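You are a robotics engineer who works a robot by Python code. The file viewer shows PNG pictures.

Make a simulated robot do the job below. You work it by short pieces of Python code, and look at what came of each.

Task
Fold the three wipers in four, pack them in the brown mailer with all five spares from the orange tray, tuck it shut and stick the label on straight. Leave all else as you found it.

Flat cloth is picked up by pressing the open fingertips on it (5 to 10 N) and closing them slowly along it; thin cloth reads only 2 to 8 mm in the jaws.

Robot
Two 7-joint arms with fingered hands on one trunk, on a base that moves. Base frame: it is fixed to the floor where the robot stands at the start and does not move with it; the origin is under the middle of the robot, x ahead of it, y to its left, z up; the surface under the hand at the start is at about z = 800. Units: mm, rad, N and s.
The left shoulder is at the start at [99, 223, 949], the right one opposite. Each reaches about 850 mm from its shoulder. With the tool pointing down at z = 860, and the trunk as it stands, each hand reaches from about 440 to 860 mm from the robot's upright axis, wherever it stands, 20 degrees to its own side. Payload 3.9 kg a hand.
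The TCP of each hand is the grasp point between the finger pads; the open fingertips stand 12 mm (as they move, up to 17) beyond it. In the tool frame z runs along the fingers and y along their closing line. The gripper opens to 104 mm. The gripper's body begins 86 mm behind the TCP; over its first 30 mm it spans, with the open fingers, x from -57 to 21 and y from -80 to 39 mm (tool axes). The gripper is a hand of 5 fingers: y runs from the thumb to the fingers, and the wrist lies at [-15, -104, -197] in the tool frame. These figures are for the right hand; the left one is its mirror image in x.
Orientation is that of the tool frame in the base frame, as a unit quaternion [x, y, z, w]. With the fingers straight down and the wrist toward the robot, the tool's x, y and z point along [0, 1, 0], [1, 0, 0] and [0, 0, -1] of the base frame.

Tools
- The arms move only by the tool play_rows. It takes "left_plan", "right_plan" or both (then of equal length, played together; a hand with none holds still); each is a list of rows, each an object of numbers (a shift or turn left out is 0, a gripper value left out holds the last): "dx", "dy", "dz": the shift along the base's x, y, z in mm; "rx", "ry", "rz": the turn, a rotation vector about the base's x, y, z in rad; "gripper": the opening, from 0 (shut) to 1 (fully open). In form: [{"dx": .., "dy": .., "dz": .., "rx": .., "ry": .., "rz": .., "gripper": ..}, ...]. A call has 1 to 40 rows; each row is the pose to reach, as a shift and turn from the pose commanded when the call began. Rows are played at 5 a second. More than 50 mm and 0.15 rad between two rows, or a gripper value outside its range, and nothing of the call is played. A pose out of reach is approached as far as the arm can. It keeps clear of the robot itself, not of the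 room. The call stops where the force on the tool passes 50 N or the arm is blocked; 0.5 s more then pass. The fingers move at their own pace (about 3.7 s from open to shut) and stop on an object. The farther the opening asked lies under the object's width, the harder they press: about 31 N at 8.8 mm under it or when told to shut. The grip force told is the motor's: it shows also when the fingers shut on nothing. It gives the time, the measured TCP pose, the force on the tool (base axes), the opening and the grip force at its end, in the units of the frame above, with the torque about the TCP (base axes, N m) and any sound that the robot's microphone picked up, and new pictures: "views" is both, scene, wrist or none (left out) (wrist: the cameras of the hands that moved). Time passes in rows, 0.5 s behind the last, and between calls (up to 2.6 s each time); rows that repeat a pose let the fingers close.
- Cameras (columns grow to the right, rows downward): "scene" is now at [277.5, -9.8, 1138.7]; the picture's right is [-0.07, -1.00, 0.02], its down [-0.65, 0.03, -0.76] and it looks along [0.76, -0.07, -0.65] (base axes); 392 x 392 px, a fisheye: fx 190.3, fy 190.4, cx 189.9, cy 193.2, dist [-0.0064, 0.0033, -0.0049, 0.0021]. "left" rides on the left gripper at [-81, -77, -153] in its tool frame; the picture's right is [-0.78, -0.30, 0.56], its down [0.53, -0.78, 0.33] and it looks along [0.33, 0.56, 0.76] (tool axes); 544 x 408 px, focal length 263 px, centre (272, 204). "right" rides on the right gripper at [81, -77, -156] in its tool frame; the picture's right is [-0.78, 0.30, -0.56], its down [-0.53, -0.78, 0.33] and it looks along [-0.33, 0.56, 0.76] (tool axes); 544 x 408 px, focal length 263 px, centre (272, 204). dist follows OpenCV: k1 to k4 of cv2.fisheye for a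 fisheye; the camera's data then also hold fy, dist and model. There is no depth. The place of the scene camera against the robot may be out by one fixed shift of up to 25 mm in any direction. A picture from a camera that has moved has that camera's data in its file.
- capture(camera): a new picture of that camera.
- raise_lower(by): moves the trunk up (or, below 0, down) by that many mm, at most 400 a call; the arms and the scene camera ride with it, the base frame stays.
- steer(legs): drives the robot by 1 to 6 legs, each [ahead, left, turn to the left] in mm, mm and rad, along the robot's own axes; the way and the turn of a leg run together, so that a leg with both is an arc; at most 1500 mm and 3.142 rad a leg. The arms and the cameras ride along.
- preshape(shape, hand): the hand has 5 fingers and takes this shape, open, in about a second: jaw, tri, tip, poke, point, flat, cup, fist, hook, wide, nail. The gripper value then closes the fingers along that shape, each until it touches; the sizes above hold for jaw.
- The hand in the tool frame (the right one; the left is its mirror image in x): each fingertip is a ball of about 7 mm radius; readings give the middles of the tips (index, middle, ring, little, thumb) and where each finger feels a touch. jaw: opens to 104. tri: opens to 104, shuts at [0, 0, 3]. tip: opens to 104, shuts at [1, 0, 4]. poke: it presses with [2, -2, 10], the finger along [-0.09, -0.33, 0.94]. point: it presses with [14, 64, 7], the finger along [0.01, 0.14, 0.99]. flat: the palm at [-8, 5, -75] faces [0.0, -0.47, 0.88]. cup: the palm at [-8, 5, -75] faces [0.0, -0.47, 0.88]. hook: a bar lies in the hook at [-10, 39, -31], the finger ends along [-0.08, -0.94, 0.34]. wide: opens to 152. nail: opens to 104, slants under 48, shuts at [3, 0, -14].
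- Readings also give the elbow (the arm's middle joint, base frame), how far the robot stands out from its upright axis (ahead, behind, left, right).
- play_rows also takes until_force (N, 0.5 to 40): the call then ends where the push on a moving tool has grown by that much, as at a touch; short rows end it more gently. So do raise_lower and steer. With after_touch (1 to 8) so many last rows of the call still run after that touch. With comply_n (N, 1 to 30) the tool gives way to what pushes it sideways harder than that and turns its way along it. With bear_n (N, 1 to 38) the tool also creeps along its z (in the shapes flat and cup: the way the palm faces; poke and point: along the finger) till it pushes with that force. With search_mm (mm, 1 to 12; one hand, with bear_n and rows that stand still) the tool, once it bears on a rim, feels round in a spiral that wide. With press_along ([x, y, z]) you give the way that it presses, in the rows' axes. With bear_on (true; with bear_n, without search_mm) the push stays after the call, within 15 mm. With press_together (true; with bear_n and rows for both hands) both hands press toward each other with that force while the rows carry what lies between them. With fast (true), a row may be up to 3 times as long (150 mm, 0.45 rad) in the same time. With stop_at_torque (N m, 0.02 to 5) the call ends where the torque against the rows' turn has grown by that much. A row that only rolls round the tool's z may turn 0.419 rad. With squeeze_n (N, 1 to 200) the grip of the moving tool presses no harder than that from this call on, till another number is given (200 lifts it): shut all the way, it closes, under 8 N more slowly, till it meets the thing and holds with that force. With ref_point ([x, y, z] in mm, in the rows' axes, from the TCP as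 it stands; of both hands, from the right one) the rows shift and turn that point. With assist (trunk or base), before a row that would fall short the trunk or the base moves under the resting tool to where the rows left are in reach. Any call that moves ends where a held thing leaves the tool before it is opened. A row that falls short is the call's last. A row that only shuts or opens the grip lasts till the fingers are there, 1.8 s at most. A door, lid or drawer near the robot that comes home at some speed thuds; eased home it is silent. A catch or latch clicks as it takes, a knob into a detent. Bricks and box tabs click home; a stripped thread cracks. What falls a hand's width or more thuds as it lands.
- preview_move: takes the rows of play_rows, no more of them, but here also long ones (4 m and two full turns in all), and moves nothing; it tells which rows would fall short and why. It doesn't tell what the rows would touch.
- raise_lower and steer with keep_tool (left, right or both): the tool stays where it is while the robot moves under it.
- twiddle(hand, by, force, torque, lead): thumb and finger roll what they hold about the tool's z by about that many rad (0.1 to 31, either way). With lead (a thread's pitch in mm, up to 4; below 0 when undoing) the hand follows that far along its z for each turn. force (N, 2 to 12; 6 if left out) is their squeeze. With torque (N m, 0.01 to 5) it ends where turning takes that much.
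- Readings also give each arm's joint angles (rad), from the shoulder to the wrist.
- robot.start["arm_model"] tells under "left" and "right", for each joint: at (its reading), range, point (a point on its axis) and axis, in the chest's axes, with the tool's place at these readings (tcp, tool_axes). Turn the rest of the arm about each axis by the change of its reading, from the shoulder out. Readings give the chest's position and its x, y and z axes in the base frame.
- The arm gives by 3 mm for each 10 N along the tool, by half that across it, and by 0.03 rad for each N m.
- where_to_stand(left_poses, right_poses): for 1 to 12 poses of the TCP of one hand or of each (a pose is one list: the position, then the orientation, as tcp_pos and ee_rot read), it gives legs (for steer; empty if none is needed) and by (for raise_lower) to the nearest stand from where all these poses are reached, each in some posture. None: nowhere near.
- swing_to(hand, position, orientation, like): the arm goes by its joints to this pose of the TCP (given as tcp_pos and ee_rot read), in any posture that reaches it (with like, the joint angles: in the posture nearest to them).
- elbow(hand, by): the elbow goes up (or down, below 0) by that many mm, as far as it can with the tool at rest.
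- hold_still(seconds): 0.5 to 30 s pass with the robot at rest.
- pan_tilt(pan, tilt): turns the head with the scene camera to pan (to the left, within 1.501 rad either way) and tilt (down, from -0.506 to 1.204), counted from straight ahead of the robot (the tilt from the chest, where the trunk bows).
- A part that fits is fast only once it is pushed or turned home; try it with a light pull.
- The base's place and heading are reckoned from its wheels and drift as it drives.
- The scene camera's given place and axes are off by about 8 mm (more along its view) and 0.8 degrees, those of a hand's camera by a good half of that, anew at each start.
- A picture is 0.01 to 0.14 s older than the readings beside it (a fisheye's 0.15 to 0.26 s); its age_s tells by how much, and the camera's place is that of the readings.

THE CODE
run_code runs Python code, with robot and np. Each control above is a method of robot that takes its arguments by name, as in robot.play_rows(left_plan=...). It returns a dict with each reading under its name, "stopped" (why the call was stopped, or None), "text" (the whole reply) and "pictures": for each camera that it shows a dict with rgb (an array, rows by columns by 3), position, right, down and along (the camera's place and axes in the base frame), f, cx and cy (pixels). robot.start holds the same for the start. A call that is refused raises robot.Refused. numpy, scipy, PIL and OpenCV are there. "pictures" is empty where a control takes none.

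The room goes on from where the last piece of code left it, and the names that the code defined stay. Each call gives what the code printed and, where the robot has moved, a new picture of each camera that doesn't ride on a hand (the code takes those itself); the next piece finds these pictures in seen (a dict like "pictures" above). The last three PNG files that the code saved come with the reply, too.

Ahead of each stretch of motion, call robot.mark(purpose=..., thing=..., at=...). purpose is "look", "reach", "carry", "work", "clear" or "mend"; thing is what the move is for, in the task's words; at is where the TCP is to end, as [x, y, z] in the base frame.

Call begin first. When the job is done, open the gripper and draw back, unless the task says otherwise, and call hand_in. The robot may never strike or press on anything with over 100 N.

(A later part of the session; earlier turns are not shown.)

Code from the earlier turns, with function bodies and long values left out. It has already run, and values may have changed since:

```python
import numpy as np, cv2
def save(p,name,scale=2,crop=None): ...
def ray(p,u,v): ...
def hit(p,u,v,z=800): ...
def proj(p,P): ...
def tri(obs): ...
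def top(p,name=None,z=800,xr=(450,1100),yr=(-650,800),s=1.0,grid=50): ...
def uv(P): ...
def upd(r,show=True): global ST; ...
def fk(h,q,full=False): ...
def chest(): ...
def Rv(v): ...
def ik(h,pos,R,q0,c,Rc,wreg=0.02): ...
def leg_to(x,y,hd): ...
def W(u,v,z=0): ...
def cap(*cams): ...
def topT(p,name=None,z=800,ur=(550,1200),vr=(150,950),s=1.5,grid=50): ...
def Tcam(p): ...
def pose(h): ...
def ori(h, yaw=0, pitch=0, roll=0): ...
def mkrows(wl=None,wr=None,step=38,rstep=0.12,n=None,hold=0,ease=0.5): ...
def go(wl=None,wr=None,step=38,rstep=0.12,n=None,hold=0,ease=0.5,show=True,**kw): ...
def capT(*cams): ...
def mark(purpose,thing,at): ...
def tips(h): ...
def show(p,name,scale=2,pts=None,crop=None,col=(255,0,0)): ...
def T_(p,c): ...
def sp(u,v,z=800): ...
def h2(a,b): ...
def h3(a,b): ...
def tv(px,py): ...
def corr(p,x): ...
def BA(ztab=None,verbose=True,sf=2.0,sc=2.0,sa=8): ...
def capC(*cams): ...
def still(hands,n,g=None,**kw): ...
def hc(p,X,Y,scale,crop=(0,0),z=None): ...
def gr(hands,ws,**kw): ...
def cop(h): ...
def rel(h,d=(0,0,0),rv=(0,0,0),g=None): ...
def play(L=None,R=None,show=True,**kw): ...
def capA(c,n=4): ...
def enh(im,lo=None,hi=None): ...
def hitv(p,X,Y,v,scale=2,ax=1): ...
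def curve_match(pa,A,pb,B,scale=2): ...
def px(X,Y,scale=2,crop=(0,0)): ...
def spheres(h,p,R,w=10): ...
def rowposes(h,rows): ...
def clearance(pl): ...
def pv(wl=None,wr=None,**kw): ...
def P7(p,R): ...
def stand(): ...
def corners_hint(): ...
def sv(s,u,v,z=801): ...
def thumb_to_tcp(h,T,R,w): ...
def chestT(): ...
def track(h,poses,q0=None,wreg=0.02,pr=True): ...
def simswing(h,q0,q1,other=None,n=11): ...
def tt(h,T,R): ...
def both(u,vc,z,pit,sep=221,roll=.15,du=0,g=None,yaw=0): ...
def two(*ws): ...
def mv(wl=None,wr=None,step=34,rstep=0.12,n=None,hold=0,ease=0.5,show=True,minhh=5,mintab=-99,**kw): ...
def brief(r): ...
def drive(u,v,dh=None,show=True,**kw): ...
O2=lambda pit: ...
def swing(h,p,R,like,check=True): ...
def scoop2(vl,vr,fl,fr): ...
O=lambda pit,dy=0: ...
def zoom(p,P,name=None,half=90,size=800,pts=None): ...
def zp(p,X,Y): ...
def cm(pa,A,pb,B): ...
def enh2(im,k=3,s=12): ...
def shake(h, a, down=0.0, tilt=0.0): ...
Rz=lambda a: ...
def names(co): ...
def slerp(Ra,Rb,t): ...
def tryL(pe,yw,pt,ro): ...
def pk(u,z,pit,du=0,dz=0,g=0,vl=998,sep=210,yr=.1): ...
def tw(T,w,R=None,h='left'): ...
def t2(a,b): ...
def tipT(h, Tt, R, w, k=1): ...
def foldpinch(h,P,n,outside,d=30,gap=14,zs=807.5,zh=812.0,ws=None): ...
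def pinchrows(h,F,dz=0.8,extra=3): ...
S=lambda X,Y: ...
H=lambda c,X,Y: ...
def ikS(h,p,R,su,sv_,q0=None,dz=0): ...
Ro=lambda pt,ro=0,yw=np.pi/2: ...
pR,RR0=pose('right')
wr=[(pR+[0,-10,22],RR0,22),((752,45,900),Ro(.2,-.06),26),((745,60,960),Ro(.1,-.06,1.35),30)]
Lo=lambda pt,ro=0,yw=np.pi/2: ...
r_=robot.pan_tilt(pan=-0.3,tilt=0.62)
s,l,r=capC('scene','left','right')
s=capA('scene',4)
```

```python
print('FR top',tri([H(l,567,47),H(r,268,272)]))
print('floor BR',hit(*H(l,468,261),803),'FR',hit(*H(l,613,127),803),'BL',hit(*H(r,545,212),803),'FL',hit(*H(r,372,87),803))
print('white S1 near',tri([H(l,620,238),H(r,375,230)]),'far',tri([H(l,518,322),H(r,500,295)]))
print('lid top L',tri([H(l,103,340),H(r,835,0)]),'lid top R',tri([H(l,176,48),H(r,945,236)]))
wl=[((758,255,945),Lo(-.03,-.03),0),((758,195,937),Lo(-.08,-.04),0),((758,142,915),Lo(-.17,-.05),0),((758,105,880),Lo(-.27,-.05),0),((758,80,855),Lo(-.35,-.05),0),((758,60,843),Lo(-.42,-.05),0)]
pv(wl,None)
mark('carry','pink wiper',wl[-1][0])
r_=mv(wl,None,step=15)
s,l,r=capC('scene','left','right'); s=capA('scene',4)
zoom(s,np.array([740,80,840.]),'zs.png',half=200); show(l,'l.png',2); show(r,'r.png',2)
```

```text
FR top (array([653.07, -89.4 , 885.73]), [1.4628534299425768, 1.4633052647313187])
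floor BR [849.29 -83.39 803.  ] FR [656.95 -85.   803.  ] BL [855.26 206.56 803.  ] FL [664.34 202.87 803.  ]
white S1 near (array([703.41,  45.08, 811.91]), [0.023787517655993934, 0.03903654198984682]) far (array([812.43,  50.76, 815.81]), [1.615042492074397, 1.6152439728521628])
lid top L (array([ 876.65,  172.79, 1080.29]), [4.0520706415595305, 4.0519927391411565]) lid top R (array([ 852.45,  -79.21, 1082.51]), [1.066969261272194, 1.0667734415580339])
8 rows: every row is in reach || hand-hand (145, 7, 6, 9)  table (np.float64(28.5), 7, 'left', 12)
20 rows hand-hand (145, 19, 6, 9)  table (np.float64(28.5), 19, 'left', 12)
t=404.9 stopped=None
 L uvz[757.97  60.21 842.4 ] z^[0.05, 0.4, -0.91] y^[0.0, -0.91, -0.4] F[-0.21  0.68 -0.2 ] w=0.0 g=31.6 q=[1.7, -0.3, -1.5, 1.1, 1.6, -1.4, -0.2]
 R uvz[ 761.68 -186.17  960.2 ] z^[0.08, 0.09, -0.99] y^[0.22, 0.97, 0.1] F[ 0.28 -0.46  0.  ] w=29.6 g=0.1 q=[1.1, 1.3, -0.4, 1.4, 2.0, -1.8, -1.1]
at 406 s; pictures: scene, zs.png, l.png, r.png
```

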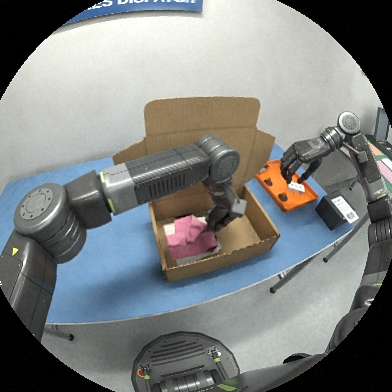

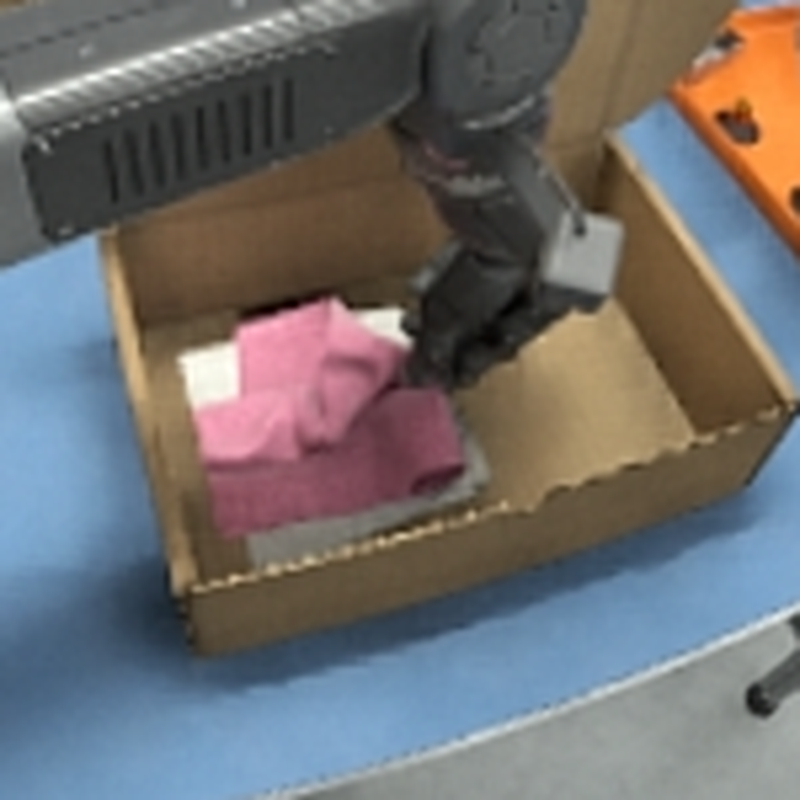

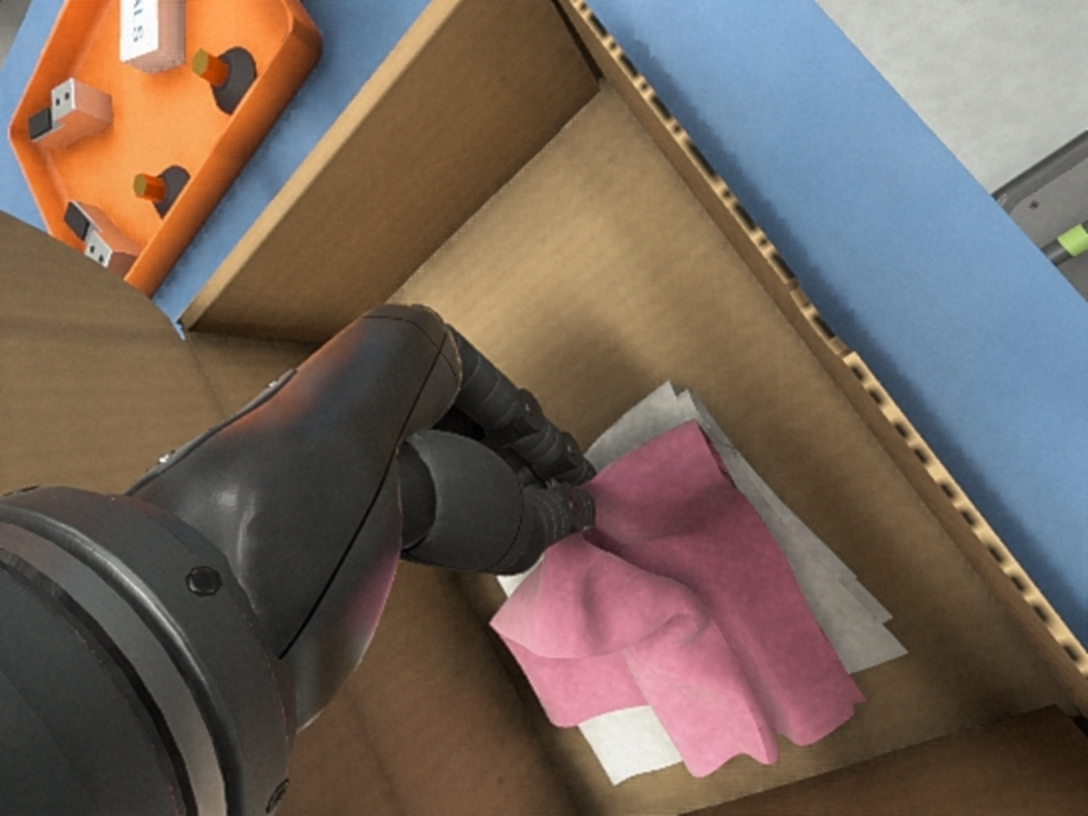

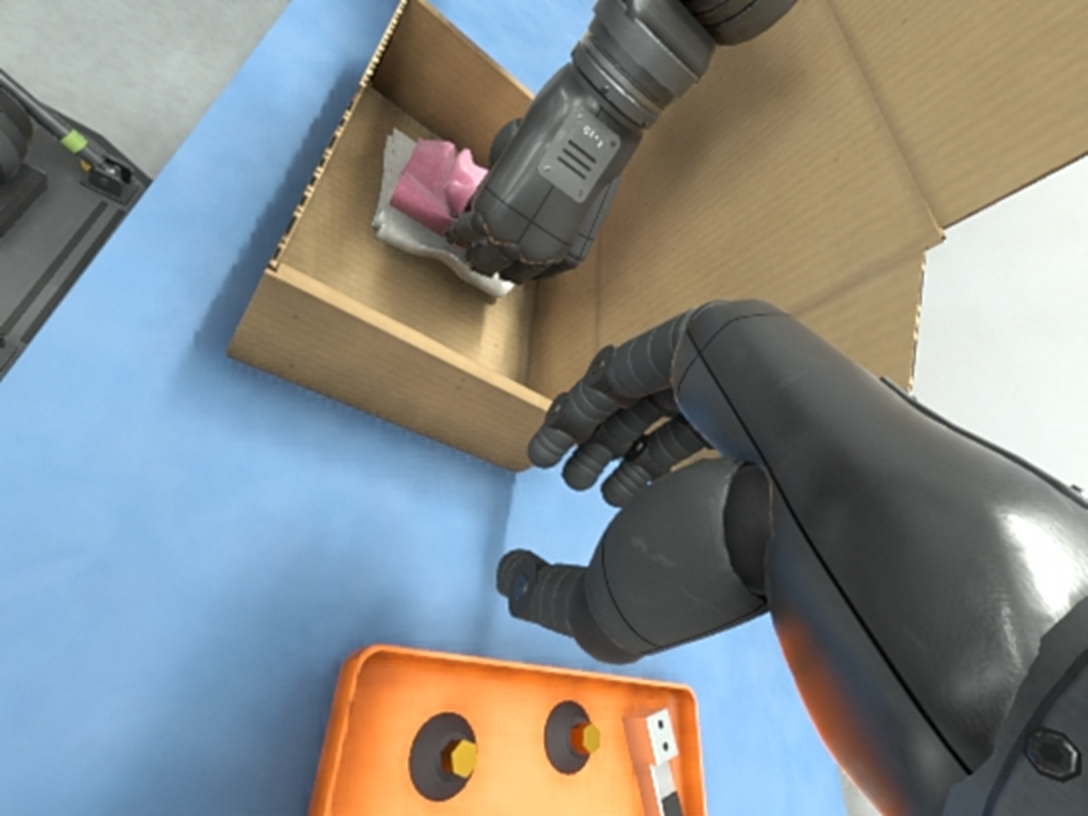

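```python
wl=[((758,85,870),Lo(-.45,-.05),0),((758,130,912),Lo(-.5,-.05),0),((758,165,940),Lo(-.55,-.05),0)]
pv(wl,None)
mark('mend','pink wiper',wl[-1][0])
r_=mv(wl,None,step=20,squeeze_n=7)
p_,R_=pose('left'); print((tips('left')-p_)@R_)
s,l,r=capC('scene','left','right'); s=capA('scene',4)
zoom(s,np.array([740,130,880.]),'zs.png',half=170); show(l,'l.png',2); show(r,'r.png',4,crop=(130,0,380,200))
```

```text
5 rows: every row is in reach || hand-hand (153, 0, 6, 9)  table (np.float64(44.3), 0, 'left', 12)
8 rows hand-hand (149, 0, 6, 9)  table (np.float64(37.0), 0, 'left', 12)
t=410.9 stopped=None
 L uvz[757.51 164.74 940.1 ] z^[0.04, 0.52, -0.85] y^[-0.0, -0.85, -0.52] F[-0.64  0.81  0.1 ] w=0.0 g=7.1 q=[2.0, -0.1, -1.5, 1.3, 1.8, -1.6, -0.2]
 R uvz[ 761.81 -186.36  960.2 ] z^[0.08, 0.09, -0.99] y^[0.22, 0.97, 0.11] F[ 0.26 -0.36  0.1 ] w=29.6 g=0.1 q=[1.1, 1.3, -0.4, 1.4, 2.0, -1.8, -1.1]
[[ -7.5   5.4   5.2]
 [ 11.8   0.2   4.6]
 [ 27.7  -1.2  -0.2]
 [ 41.6   1.3 -13.1]
 [ -0.8  -5.1   4.3]]
at 411 s; pictures: scene, zs.png, l.png, r.png
```

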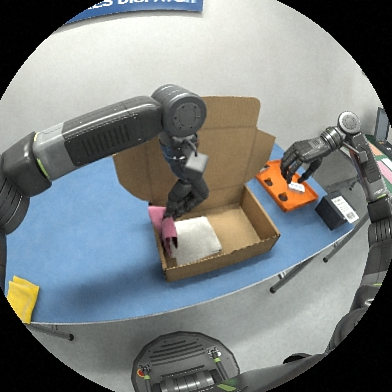

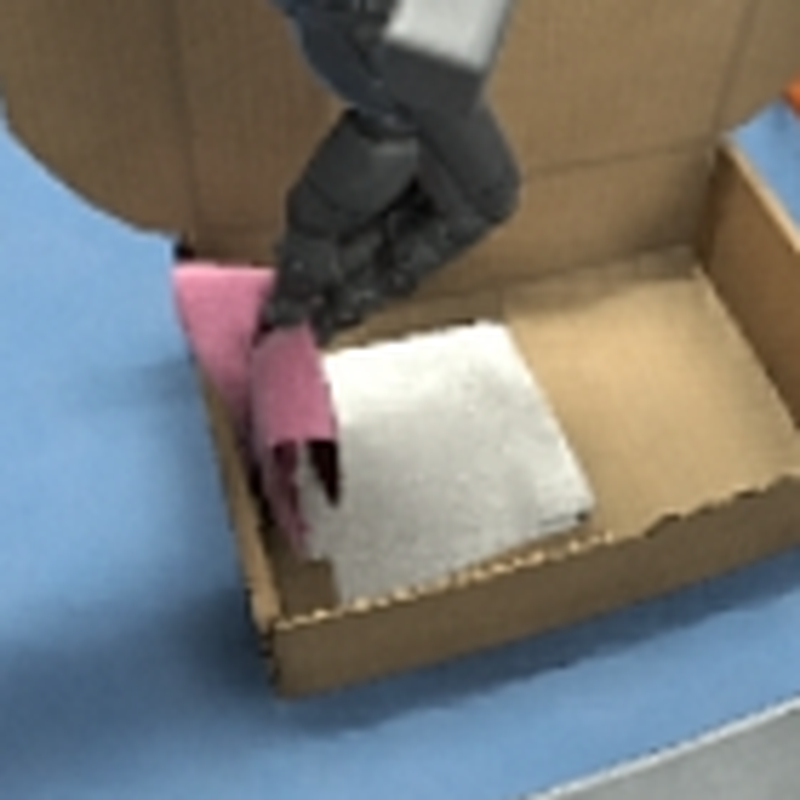

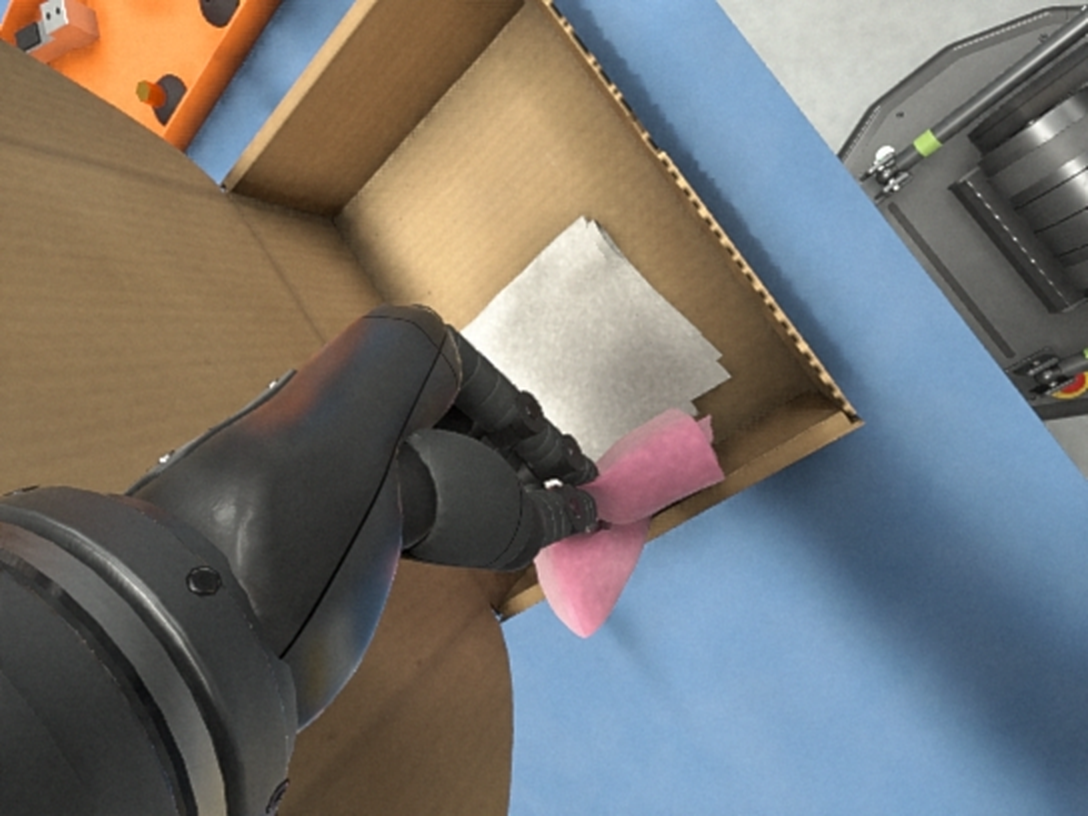

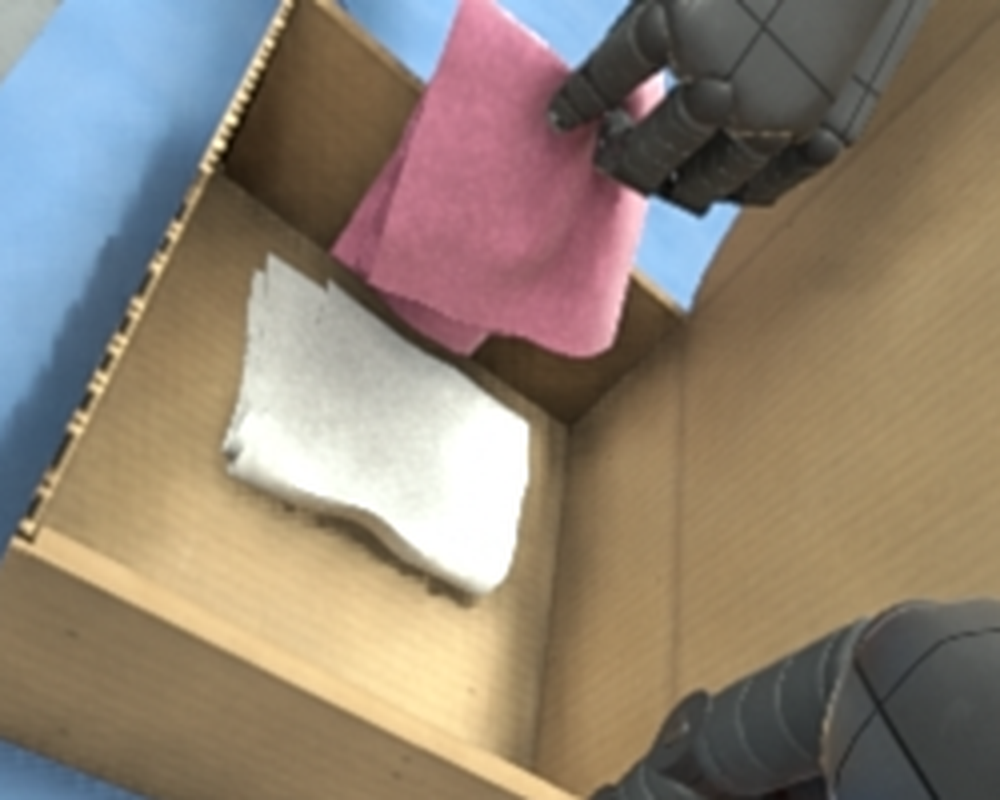

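```python
def boxclear(h,ws,box=(655,850,-85,200),rim=886,floor=803,lid=True):
    out=[]
    for p,R,w in ws:
        sp_=spheres(h,np.array(p,float),R,w if w is not None else 10)
        lst=list(zip(*sp_)) if isinstance(sp_,tuple) else sp_
        best=(1e9,None,None)
        for i,(c_,rr) in enumerate(lst):
            walls=[((box[0]-4,box[0]),(box[2]-8,box[3]+8),(800,rim),'front'),((box[0],box[1]),(box[3],box[3]+8),(800,rim),'left'),((box[0],box[1]),(box[2]-8,box[2]),(800,rim),'right'),((box[1],box[1]+4),(box[2]-8,box[3]+8),(800,1160 if lid else rim),'back')]
            if lid: walls.append(((848,852),(-160,268),(900,1080),'dust'))
            for a,b,c3,nm in walls:
                q=np.array([np.clip(c_[0],*a),np.clip(c_[1],*b),np.clip(c_[2],*c3)]); d=np.linalg.norm(q-c_)-rr
                if d<best[0]: best=(round(float(d)),nm,i)
        out.append(best)
    return out
wl=[((758,110,968),Lo(-.3,-.05),0),((758,20,968),Lo(.05,-.05),0),((758,-25,945),Lo(.22,-.05),0),((758,-18,920),Lo(.25,-.05),0),((758,30,900),Lo(.25,-.05),0),((758,80,872),Lo(.18,-.05),0),((758,120,848),Lo(.03,-.05),0),((758,143,838),Lo(-.1,-.05),0)]
pv(wl,None); print(boxclear('left',wl+[(wl[-1][0],wl[-1][1],16)]))
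```

```text
14 rows: every row is in reach || hand-hand (101, 6, 9, 9)  table (np.float64(25.3), 13, 'left', 12)
[(36, 'back', 3), (32, 'back', 3), (32, 'back', 3), (30, 'dust', 3), (30, 'dust', 3), (30, 'dust', 3), (28, 'left', 18), (13, 'left', 18), (11, 'left', 18)]
at 411 s; pictures: scene
```

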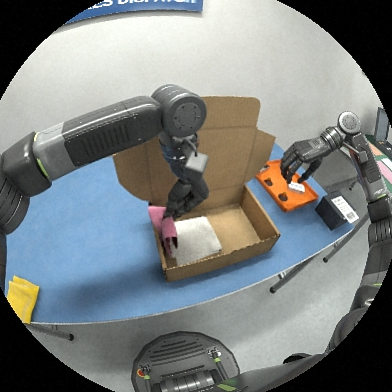

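```python
mark('mend','pink wiper',wl[-1][0])
r_=mv(wl,None,step=17)
s,l,r=capC('scene','left','right'); s=capA('scene',4)
zoom(s,np.array([740,90,840.]),'zs.png',half=170); show(l,'l.png',2); show(r,'r.png',4,crop=(130,0,380,200))
```

```text
27 rows hand-hand (100, 12, 9, 9)  table (np.float64(25.3), 26, 'left', 12)
t=417.1 stopped=None
 L uvz[758.73 143.77 838.8 ] z^[0.06, 0.1, -0.99] y^[0.01, -1.0, -0.1] F[-0.43  0.13 -0.3 ] w=0.0 g=6.6 q=[1.8, 0.2, -1.7, 1.6, 1.7, -0.9, -0.2]
 R uvz[ 761.58 -186.19  960.4 ] z^[0.08, 0.09, -0.99] y^[0.22, 0.97, 0.11] F[ 0.37 -0.45  0.  ] w=29.6 g=0.1 q=[1.1, 1.3, -0.4, 1.4, 2.0, -1.8, -1.1]
at 417 s; pictures: scene, zs.png, l.png, r.png
```

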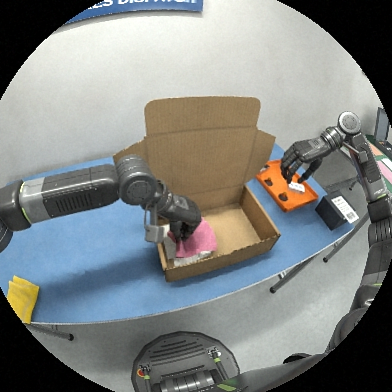

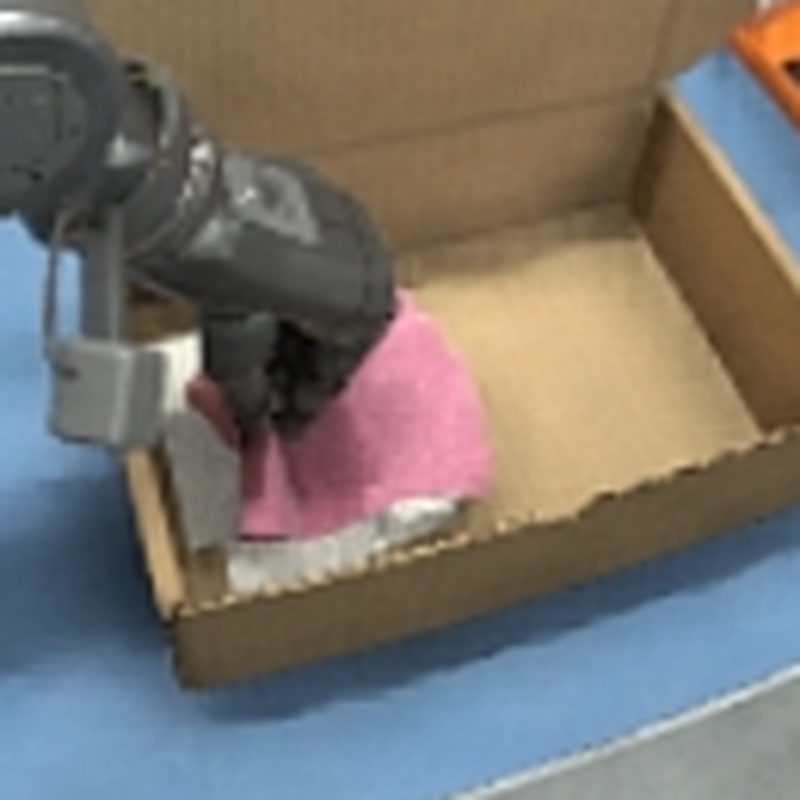

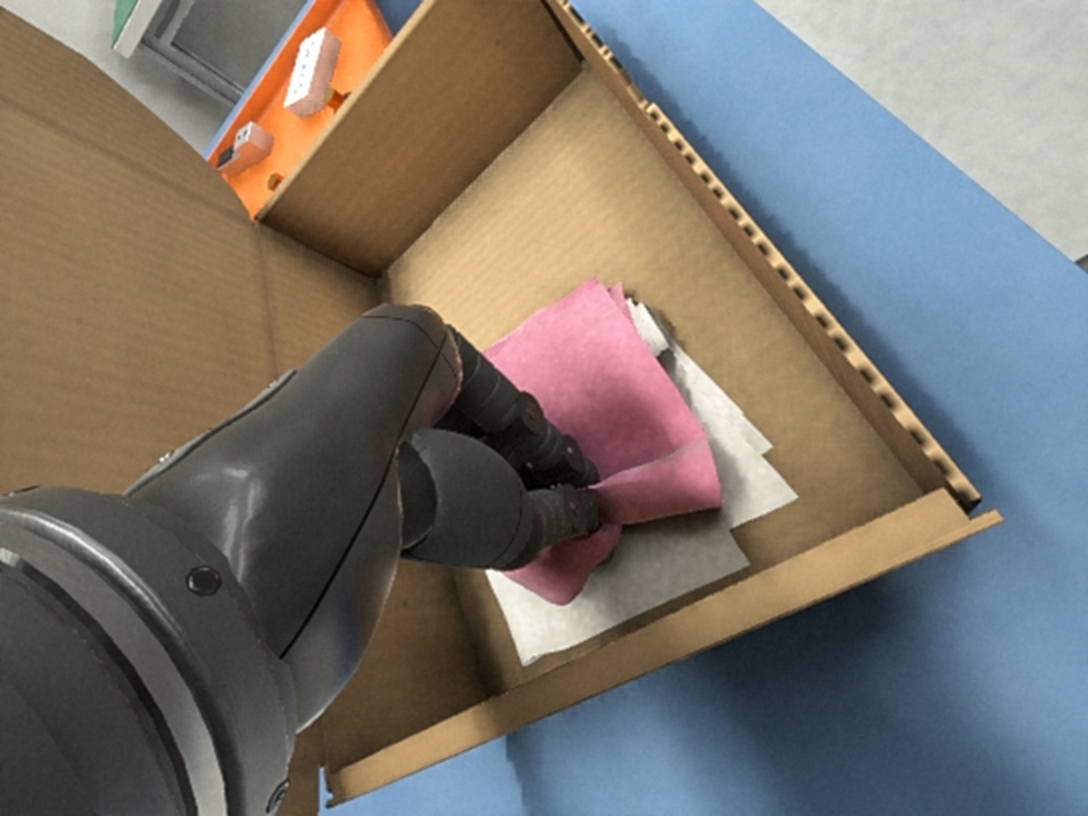

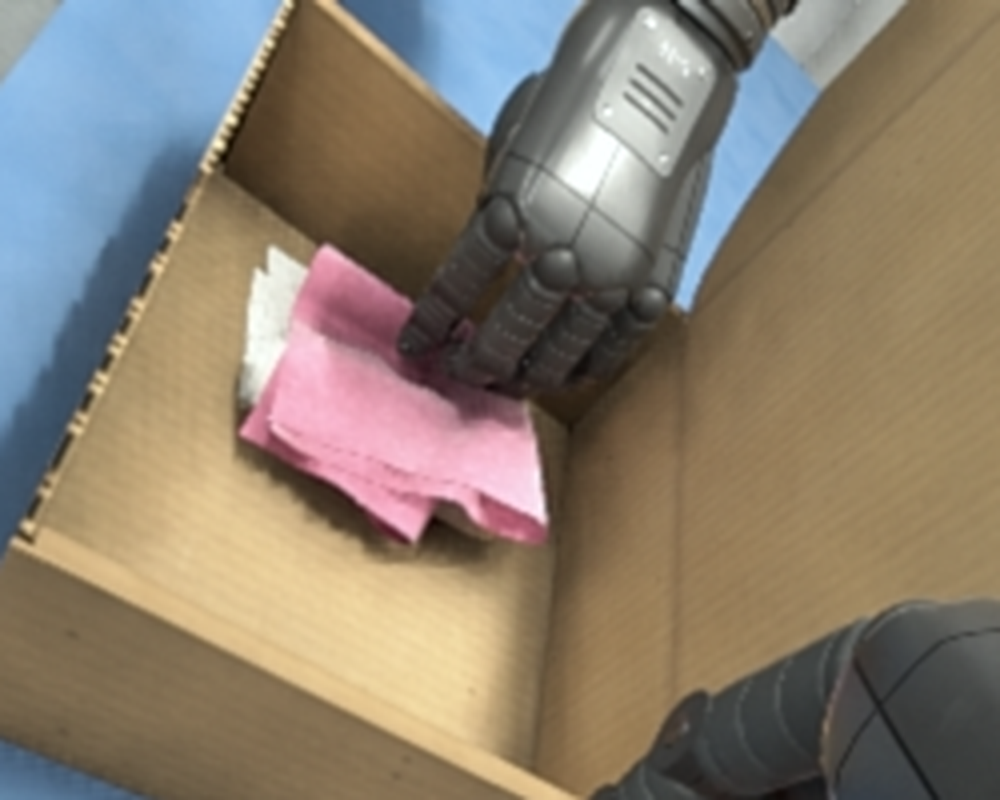

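```python
wl=[((758,122,880),Lo(-.1,-.05),0),((758,112,945),Lo(0,-.05),0),((758,200,957),Lo(.2,-.04),0),((760,290,935),Lo(.4,-.02),0),((758,350,898),Lo(.55,0),0),((750,405,855),Lo(.65,0),0),((738,440,829),Lo(.68,0),0),((728,455,826),Lo(.68,0),0)]
pv(wl,None); print(boxclear('left',wl))
mark('mend','pink wiper',wl[-1][0])
r_=mv(wl,None,step=20)
r_=robot.pan_tilt(pan=0.0,tilt=0.72); upd(r_,False)
s,l,r=capC('scene','left','right'); s=capA('scene',4)
top(s,'t.png',805,(560,900),(-100,760),1.25,50); show(l,'l.png',2); show(r,'r.png',4,crop=(130,0,380,200))
```

```text
16 rows: every row is in reach || hand-hand (219, 3, 7, 9)  table (np.float64(10.1), 15, 'left', 16)
[(30, 'dust', 3), (32, 'back', 3), (36, 'dust', 5), (42, 'dust', 15), (86, 'dust', 15), (143, 'dust', 15), (185, 'dust', 15), (203, 'dust', 15)]
28 rows hand-hand (218, 5, 7, 9)  table (np.float64(10.1), 27, 'left', 16)
t=423.0 stopped=None
 L uvz[727.27 455.   826.  ] z^[-0.0, -0.63, -0.78] y^[-0.0, -0.78, 0.63] F[ 0.37 -0.45 -0.2 ] w=0.0 g=7.0 q=[0.9, 1.2, -1.0, 1.7, 2.7, -1.1, -1.6]
 R uvz[ 761.45 -186.01  960.4 ] z^[0.08, 0.09, -0.99] y^[0.22, 0.97, 0.1] F[ 0.34 -0.25  0.2 ] w=29.6 g=0.1 q=[1.1, 1.3, -0.4, 1.4, 2.0, -1.8, -1.1]
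at 424 s; pictures: scene, t.png, l.png, r.png
```

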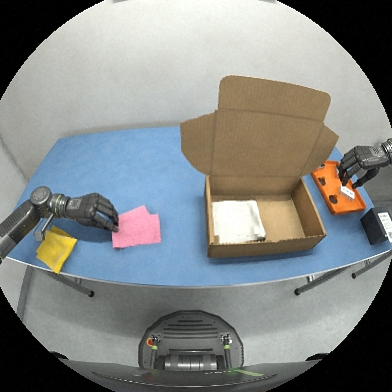

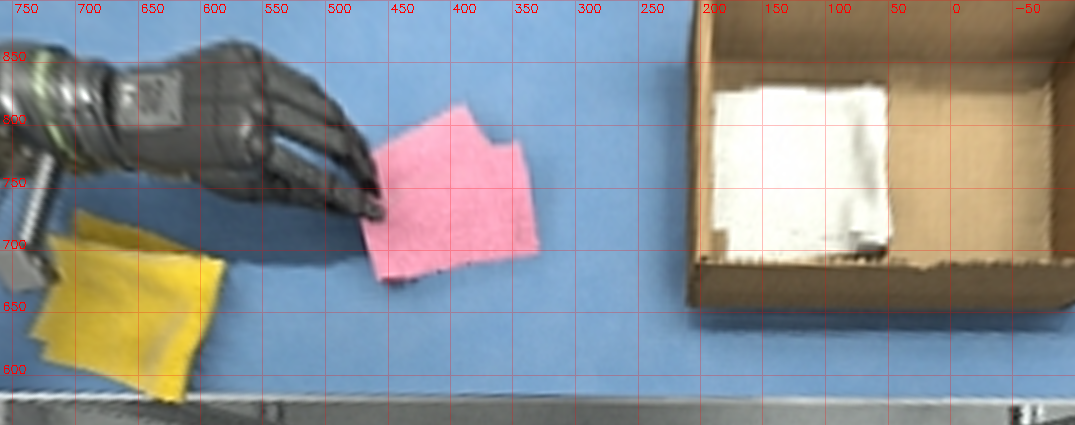

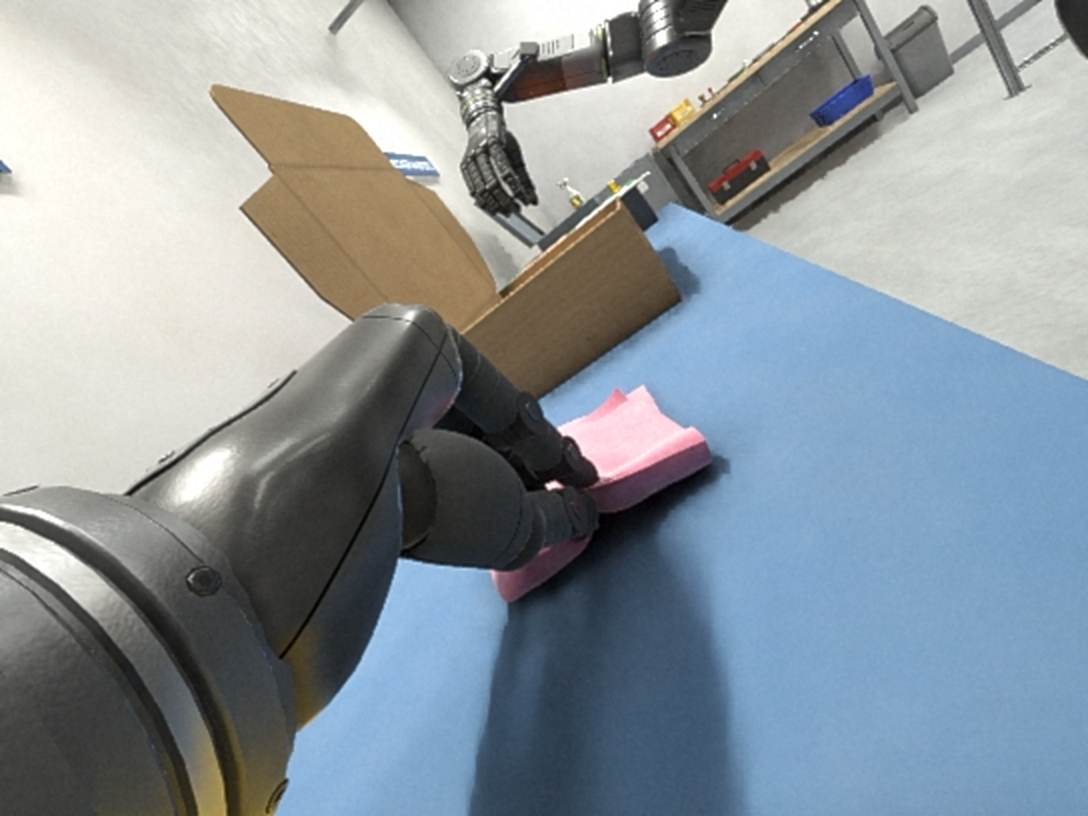

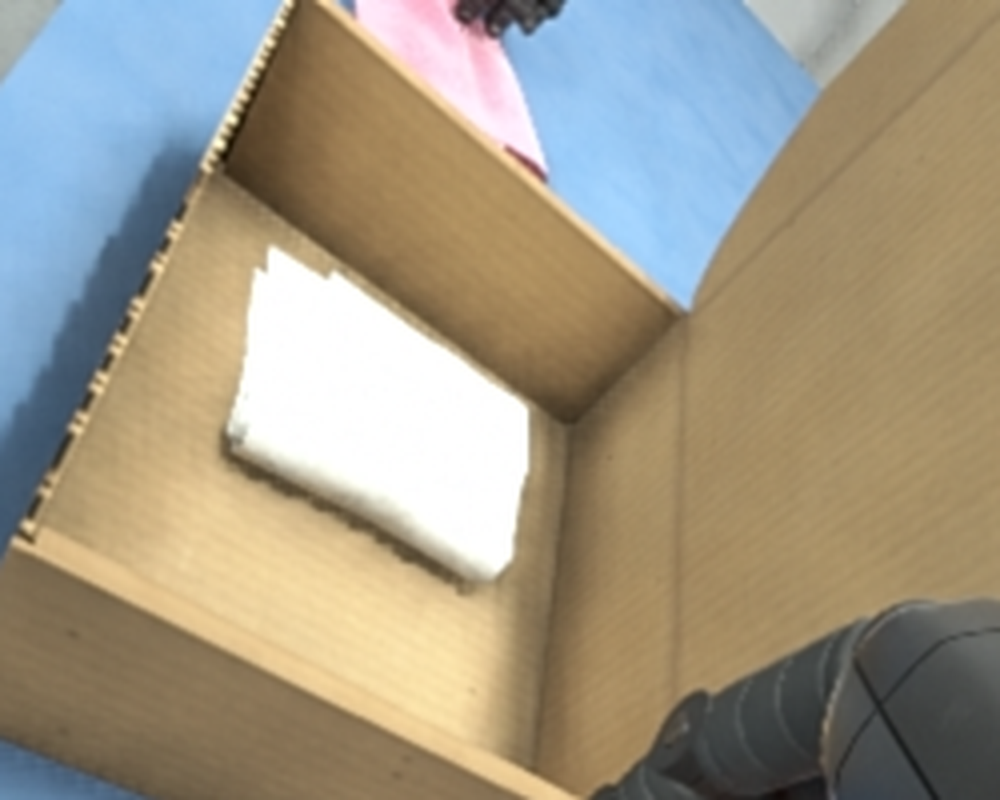

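```python
pL,RL0=pose('left')
mark('mend','pink wiper',(745,470,900))
r_=play([rel('left',(0,1,0),g=12),rel('left',(0,4,0),g=18),rel('left',(0,12,1),g=20)],None,show=False,squeeze_n=200)
wl=[(pL+[0,28,6],RL0,22),((735,480,860),Lo(.4),26),((770,450,900),Lo(.0),30)]
r_=mv(wl,None,step=22)
s,l,r=capC('scene','left','right'); s=capA('scene',6)
top(s,'t.png',808,(620,880),(280,560),3,50); show(l,'l.png',2); zoom(s,np.array([745,400,808.]),'zs.png',half=100)
```

```text
8 rows hand-hand (553, 7, 9, 9)  table (np.float64(7.4), 0, 'left', 16)
t=427.5 stopped=None
 L uvz[770.43 449.12 899.4 ] z^[-0.0, -0.0, -1.0] y^[-0.0, -1.0, 0.0] F[-0.26  0.36 -0.1 ] w=30.4 g=0.1 q=[1.5, 1.0, -1.2, 1.8, 2.0, -1.4, -0.8]
 R uvz[ 761.63 -186.49  960.2 ] z^[0.08, 0.09, -0.99] y^[0.22, 0.97, 0.11] F[ 0.46 -0.33  0.  ] w=29.6 g=0.2 q=[1.1, 1.3, -0.4, 1.4, 2.0, -1.8, -1.1]
at 427 s; pictures: scene, t.png, l.png, zs.png
```

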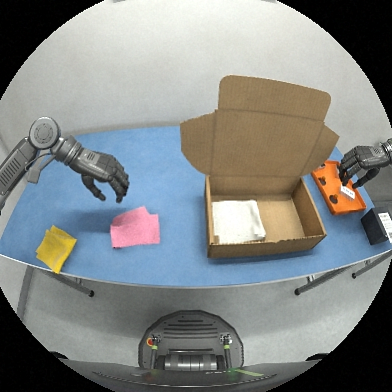

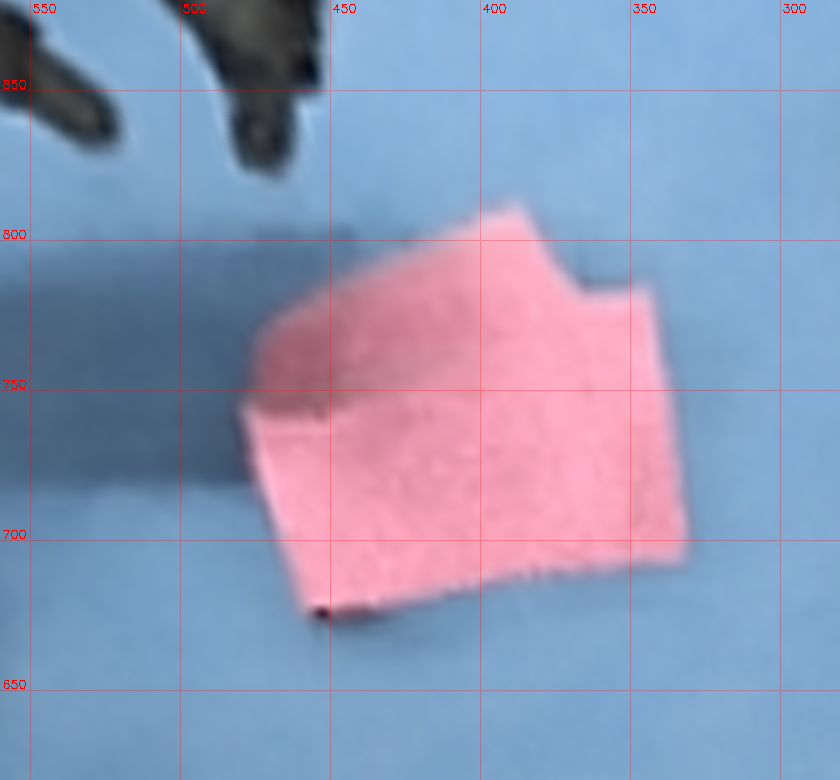

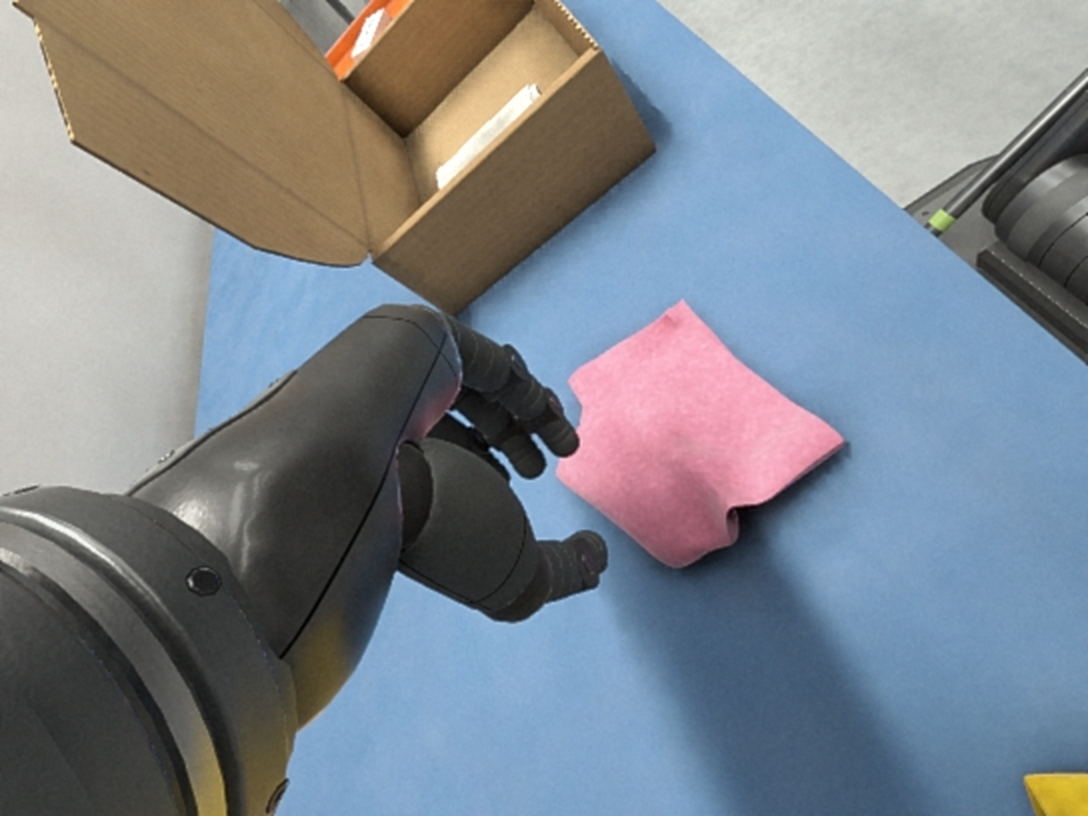

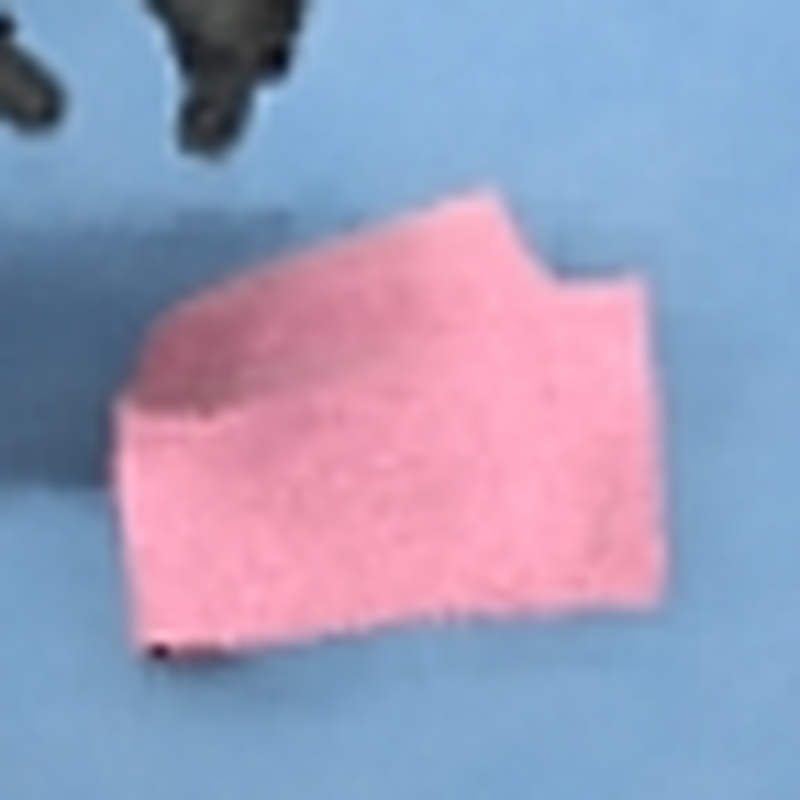

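```python
l=capA('left',4)
zoom(l,np.array([745,400,808.]),'zl.png',half=85)
for n,(X,Y,z) in dict(lowfar=(569,380,803),S1far=(680,568,808),upfar=(557,472,812),near=(683,300,802),S1near=(845,440,810),dent=(735,510,812),notch=(581,403,805)).items(): print(n,hit(*H(l,X,Y),z))
show(dict(l,rgb=enh2(l['rgb'],3,8)),'l.png',6,crop=(265,140,435,295))
```

```text
lowfar [781.18 332.18 803.  ]
S1far [765.01 470.9  808.  ]
upfar [808.08 390.7  812.  ]
near [694.32 331.16 802.  ]
S1near [669.93 454.05 810.  ]
dent [727.2  459.48 812.  ]
notch [779.19 354.08 805.  ]
at 427 s; pictures: zl.png, l.png
```

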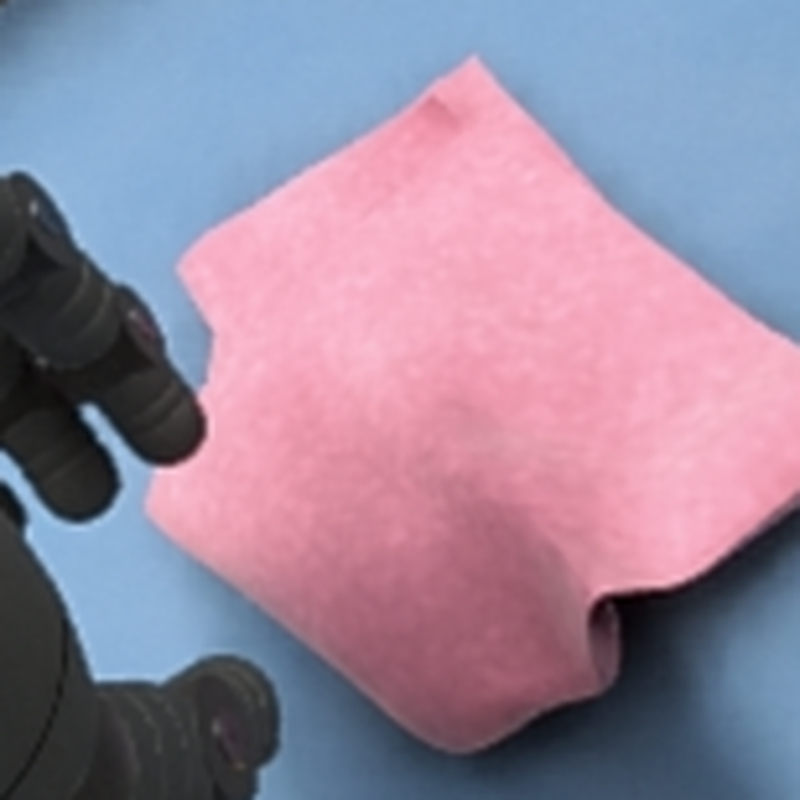

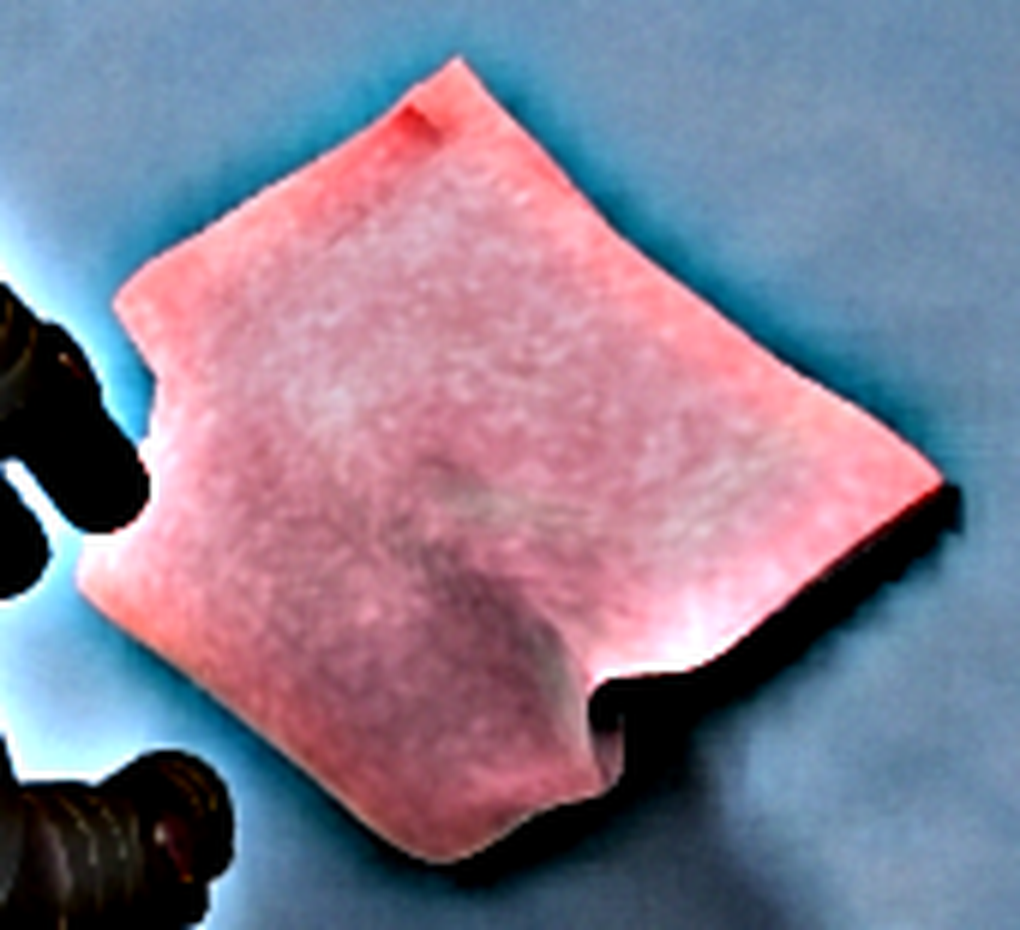

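```python
zoom(s,np.array([745,400,808.]),None,half=100)
for n,(a,b) in dict(lowfar=((178,268),(645,277)),upfar=((146,510),(490,187)),near=((476,56),(665,603)),S1far=((455,752),(152,328)),dent=((600,598),(120,402)),notch=((214,335),(555,283))).items(): print(n,tri([zp(l,*a),zp(s,*b)]))
print(tri([H(l,845,440),zp(s,143,652)]))
```

```text
lowfar (array([778.1 , 341.7 , 816.12]), [0.7411090557402592, 0.7416273970824686])
upfar (array([812.41, 388.17, 807.04]), [0.7072825021267861, 0.7074365629039588])
near (array([694.78, 331.81, 804.42]), [0.7987693682956402, 0.7993045611577653])
S1far (array([764.44, 471.29, 813.61]), [1.179782050600923, 1.1797050082533291])
dent (array([726.1 , 464.09, 836.59]), [1.5894636972009513, 1.5894906257677617])
notch (array([776.03, 364.26, 816.75]), [0.530751813720257, 0.5311445091578559])
(array([671.39, 454.71, 814.54]), [1.3582904700579548, 1.3583557922187899])
at 427 s; pictures: none, as the robot has not moved
```

```python
Rd=ori('left',1.426,-.04,-.12)
p0=tipT('left',(769,349,813),Rd,95,0); print(p0, tipT('left',(0,0,0),Rd,95,4), p0-tipT('left',(0,0,0),Rd,95,4))
wl=[((768,425,885),Rd,70),(p0+[0,0,45],Rd,95),(p0+[0,0,25],Rd,95)]
pv(wl,None)
mark('mend','pink wiper',p0)
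r_=mv(wl,None,n=12)
print(tips('left'))
l=capC('left'); zoom(l,np.array([755,400,808.]),'zl.png',half=95,pts=[np.array([769,349,812.]),np.array([758,460,812.])])
```

```text
[766.62 403.51 819.57] [  7.63 -55.06   1.05] [758.99 458.57 818.51]
4 rows: every row is in reach || hand-hand (479, 2, 9, 9)  table (np.float64(30.0), 3, 'left', 12)
12 rows hand-hand (479, 8, 9, 9)  table (np.float64(30.0), 11, 'left', 12)
t=430.2 stopped=None
 L uvz[766.38 404.02 844.5 ] z^[0.12, 0.05, -0.99] y^[0.14, -0.99, -0.04] F[-0.21  0.68 -0.3 ] w=95.9 g=0.1 q=[1.4, 1.0, -1.2, 2.0, 1.6, -1.1, -0.5]
 R uvz[ 761.64 -186.58  960.  ] z^[0.08, 0.09, -0.99] y^[0.22, 0.97, 0.11] F[ 0.59 -0.51  0.  ] w=29.6 g=0.0 q=[1.1, 1.3, -0.4, 1.4, 2.0, -1.8, -1.1]
[[768.73 349.03 837.67]
 [785.23 352.05 839.88]
 [800.9  353.87 846.77]
 [814.11 355.31 865.55]
 [758.44 459.11 843.82]]
at 430 s; pictures: scene, zl.png
```

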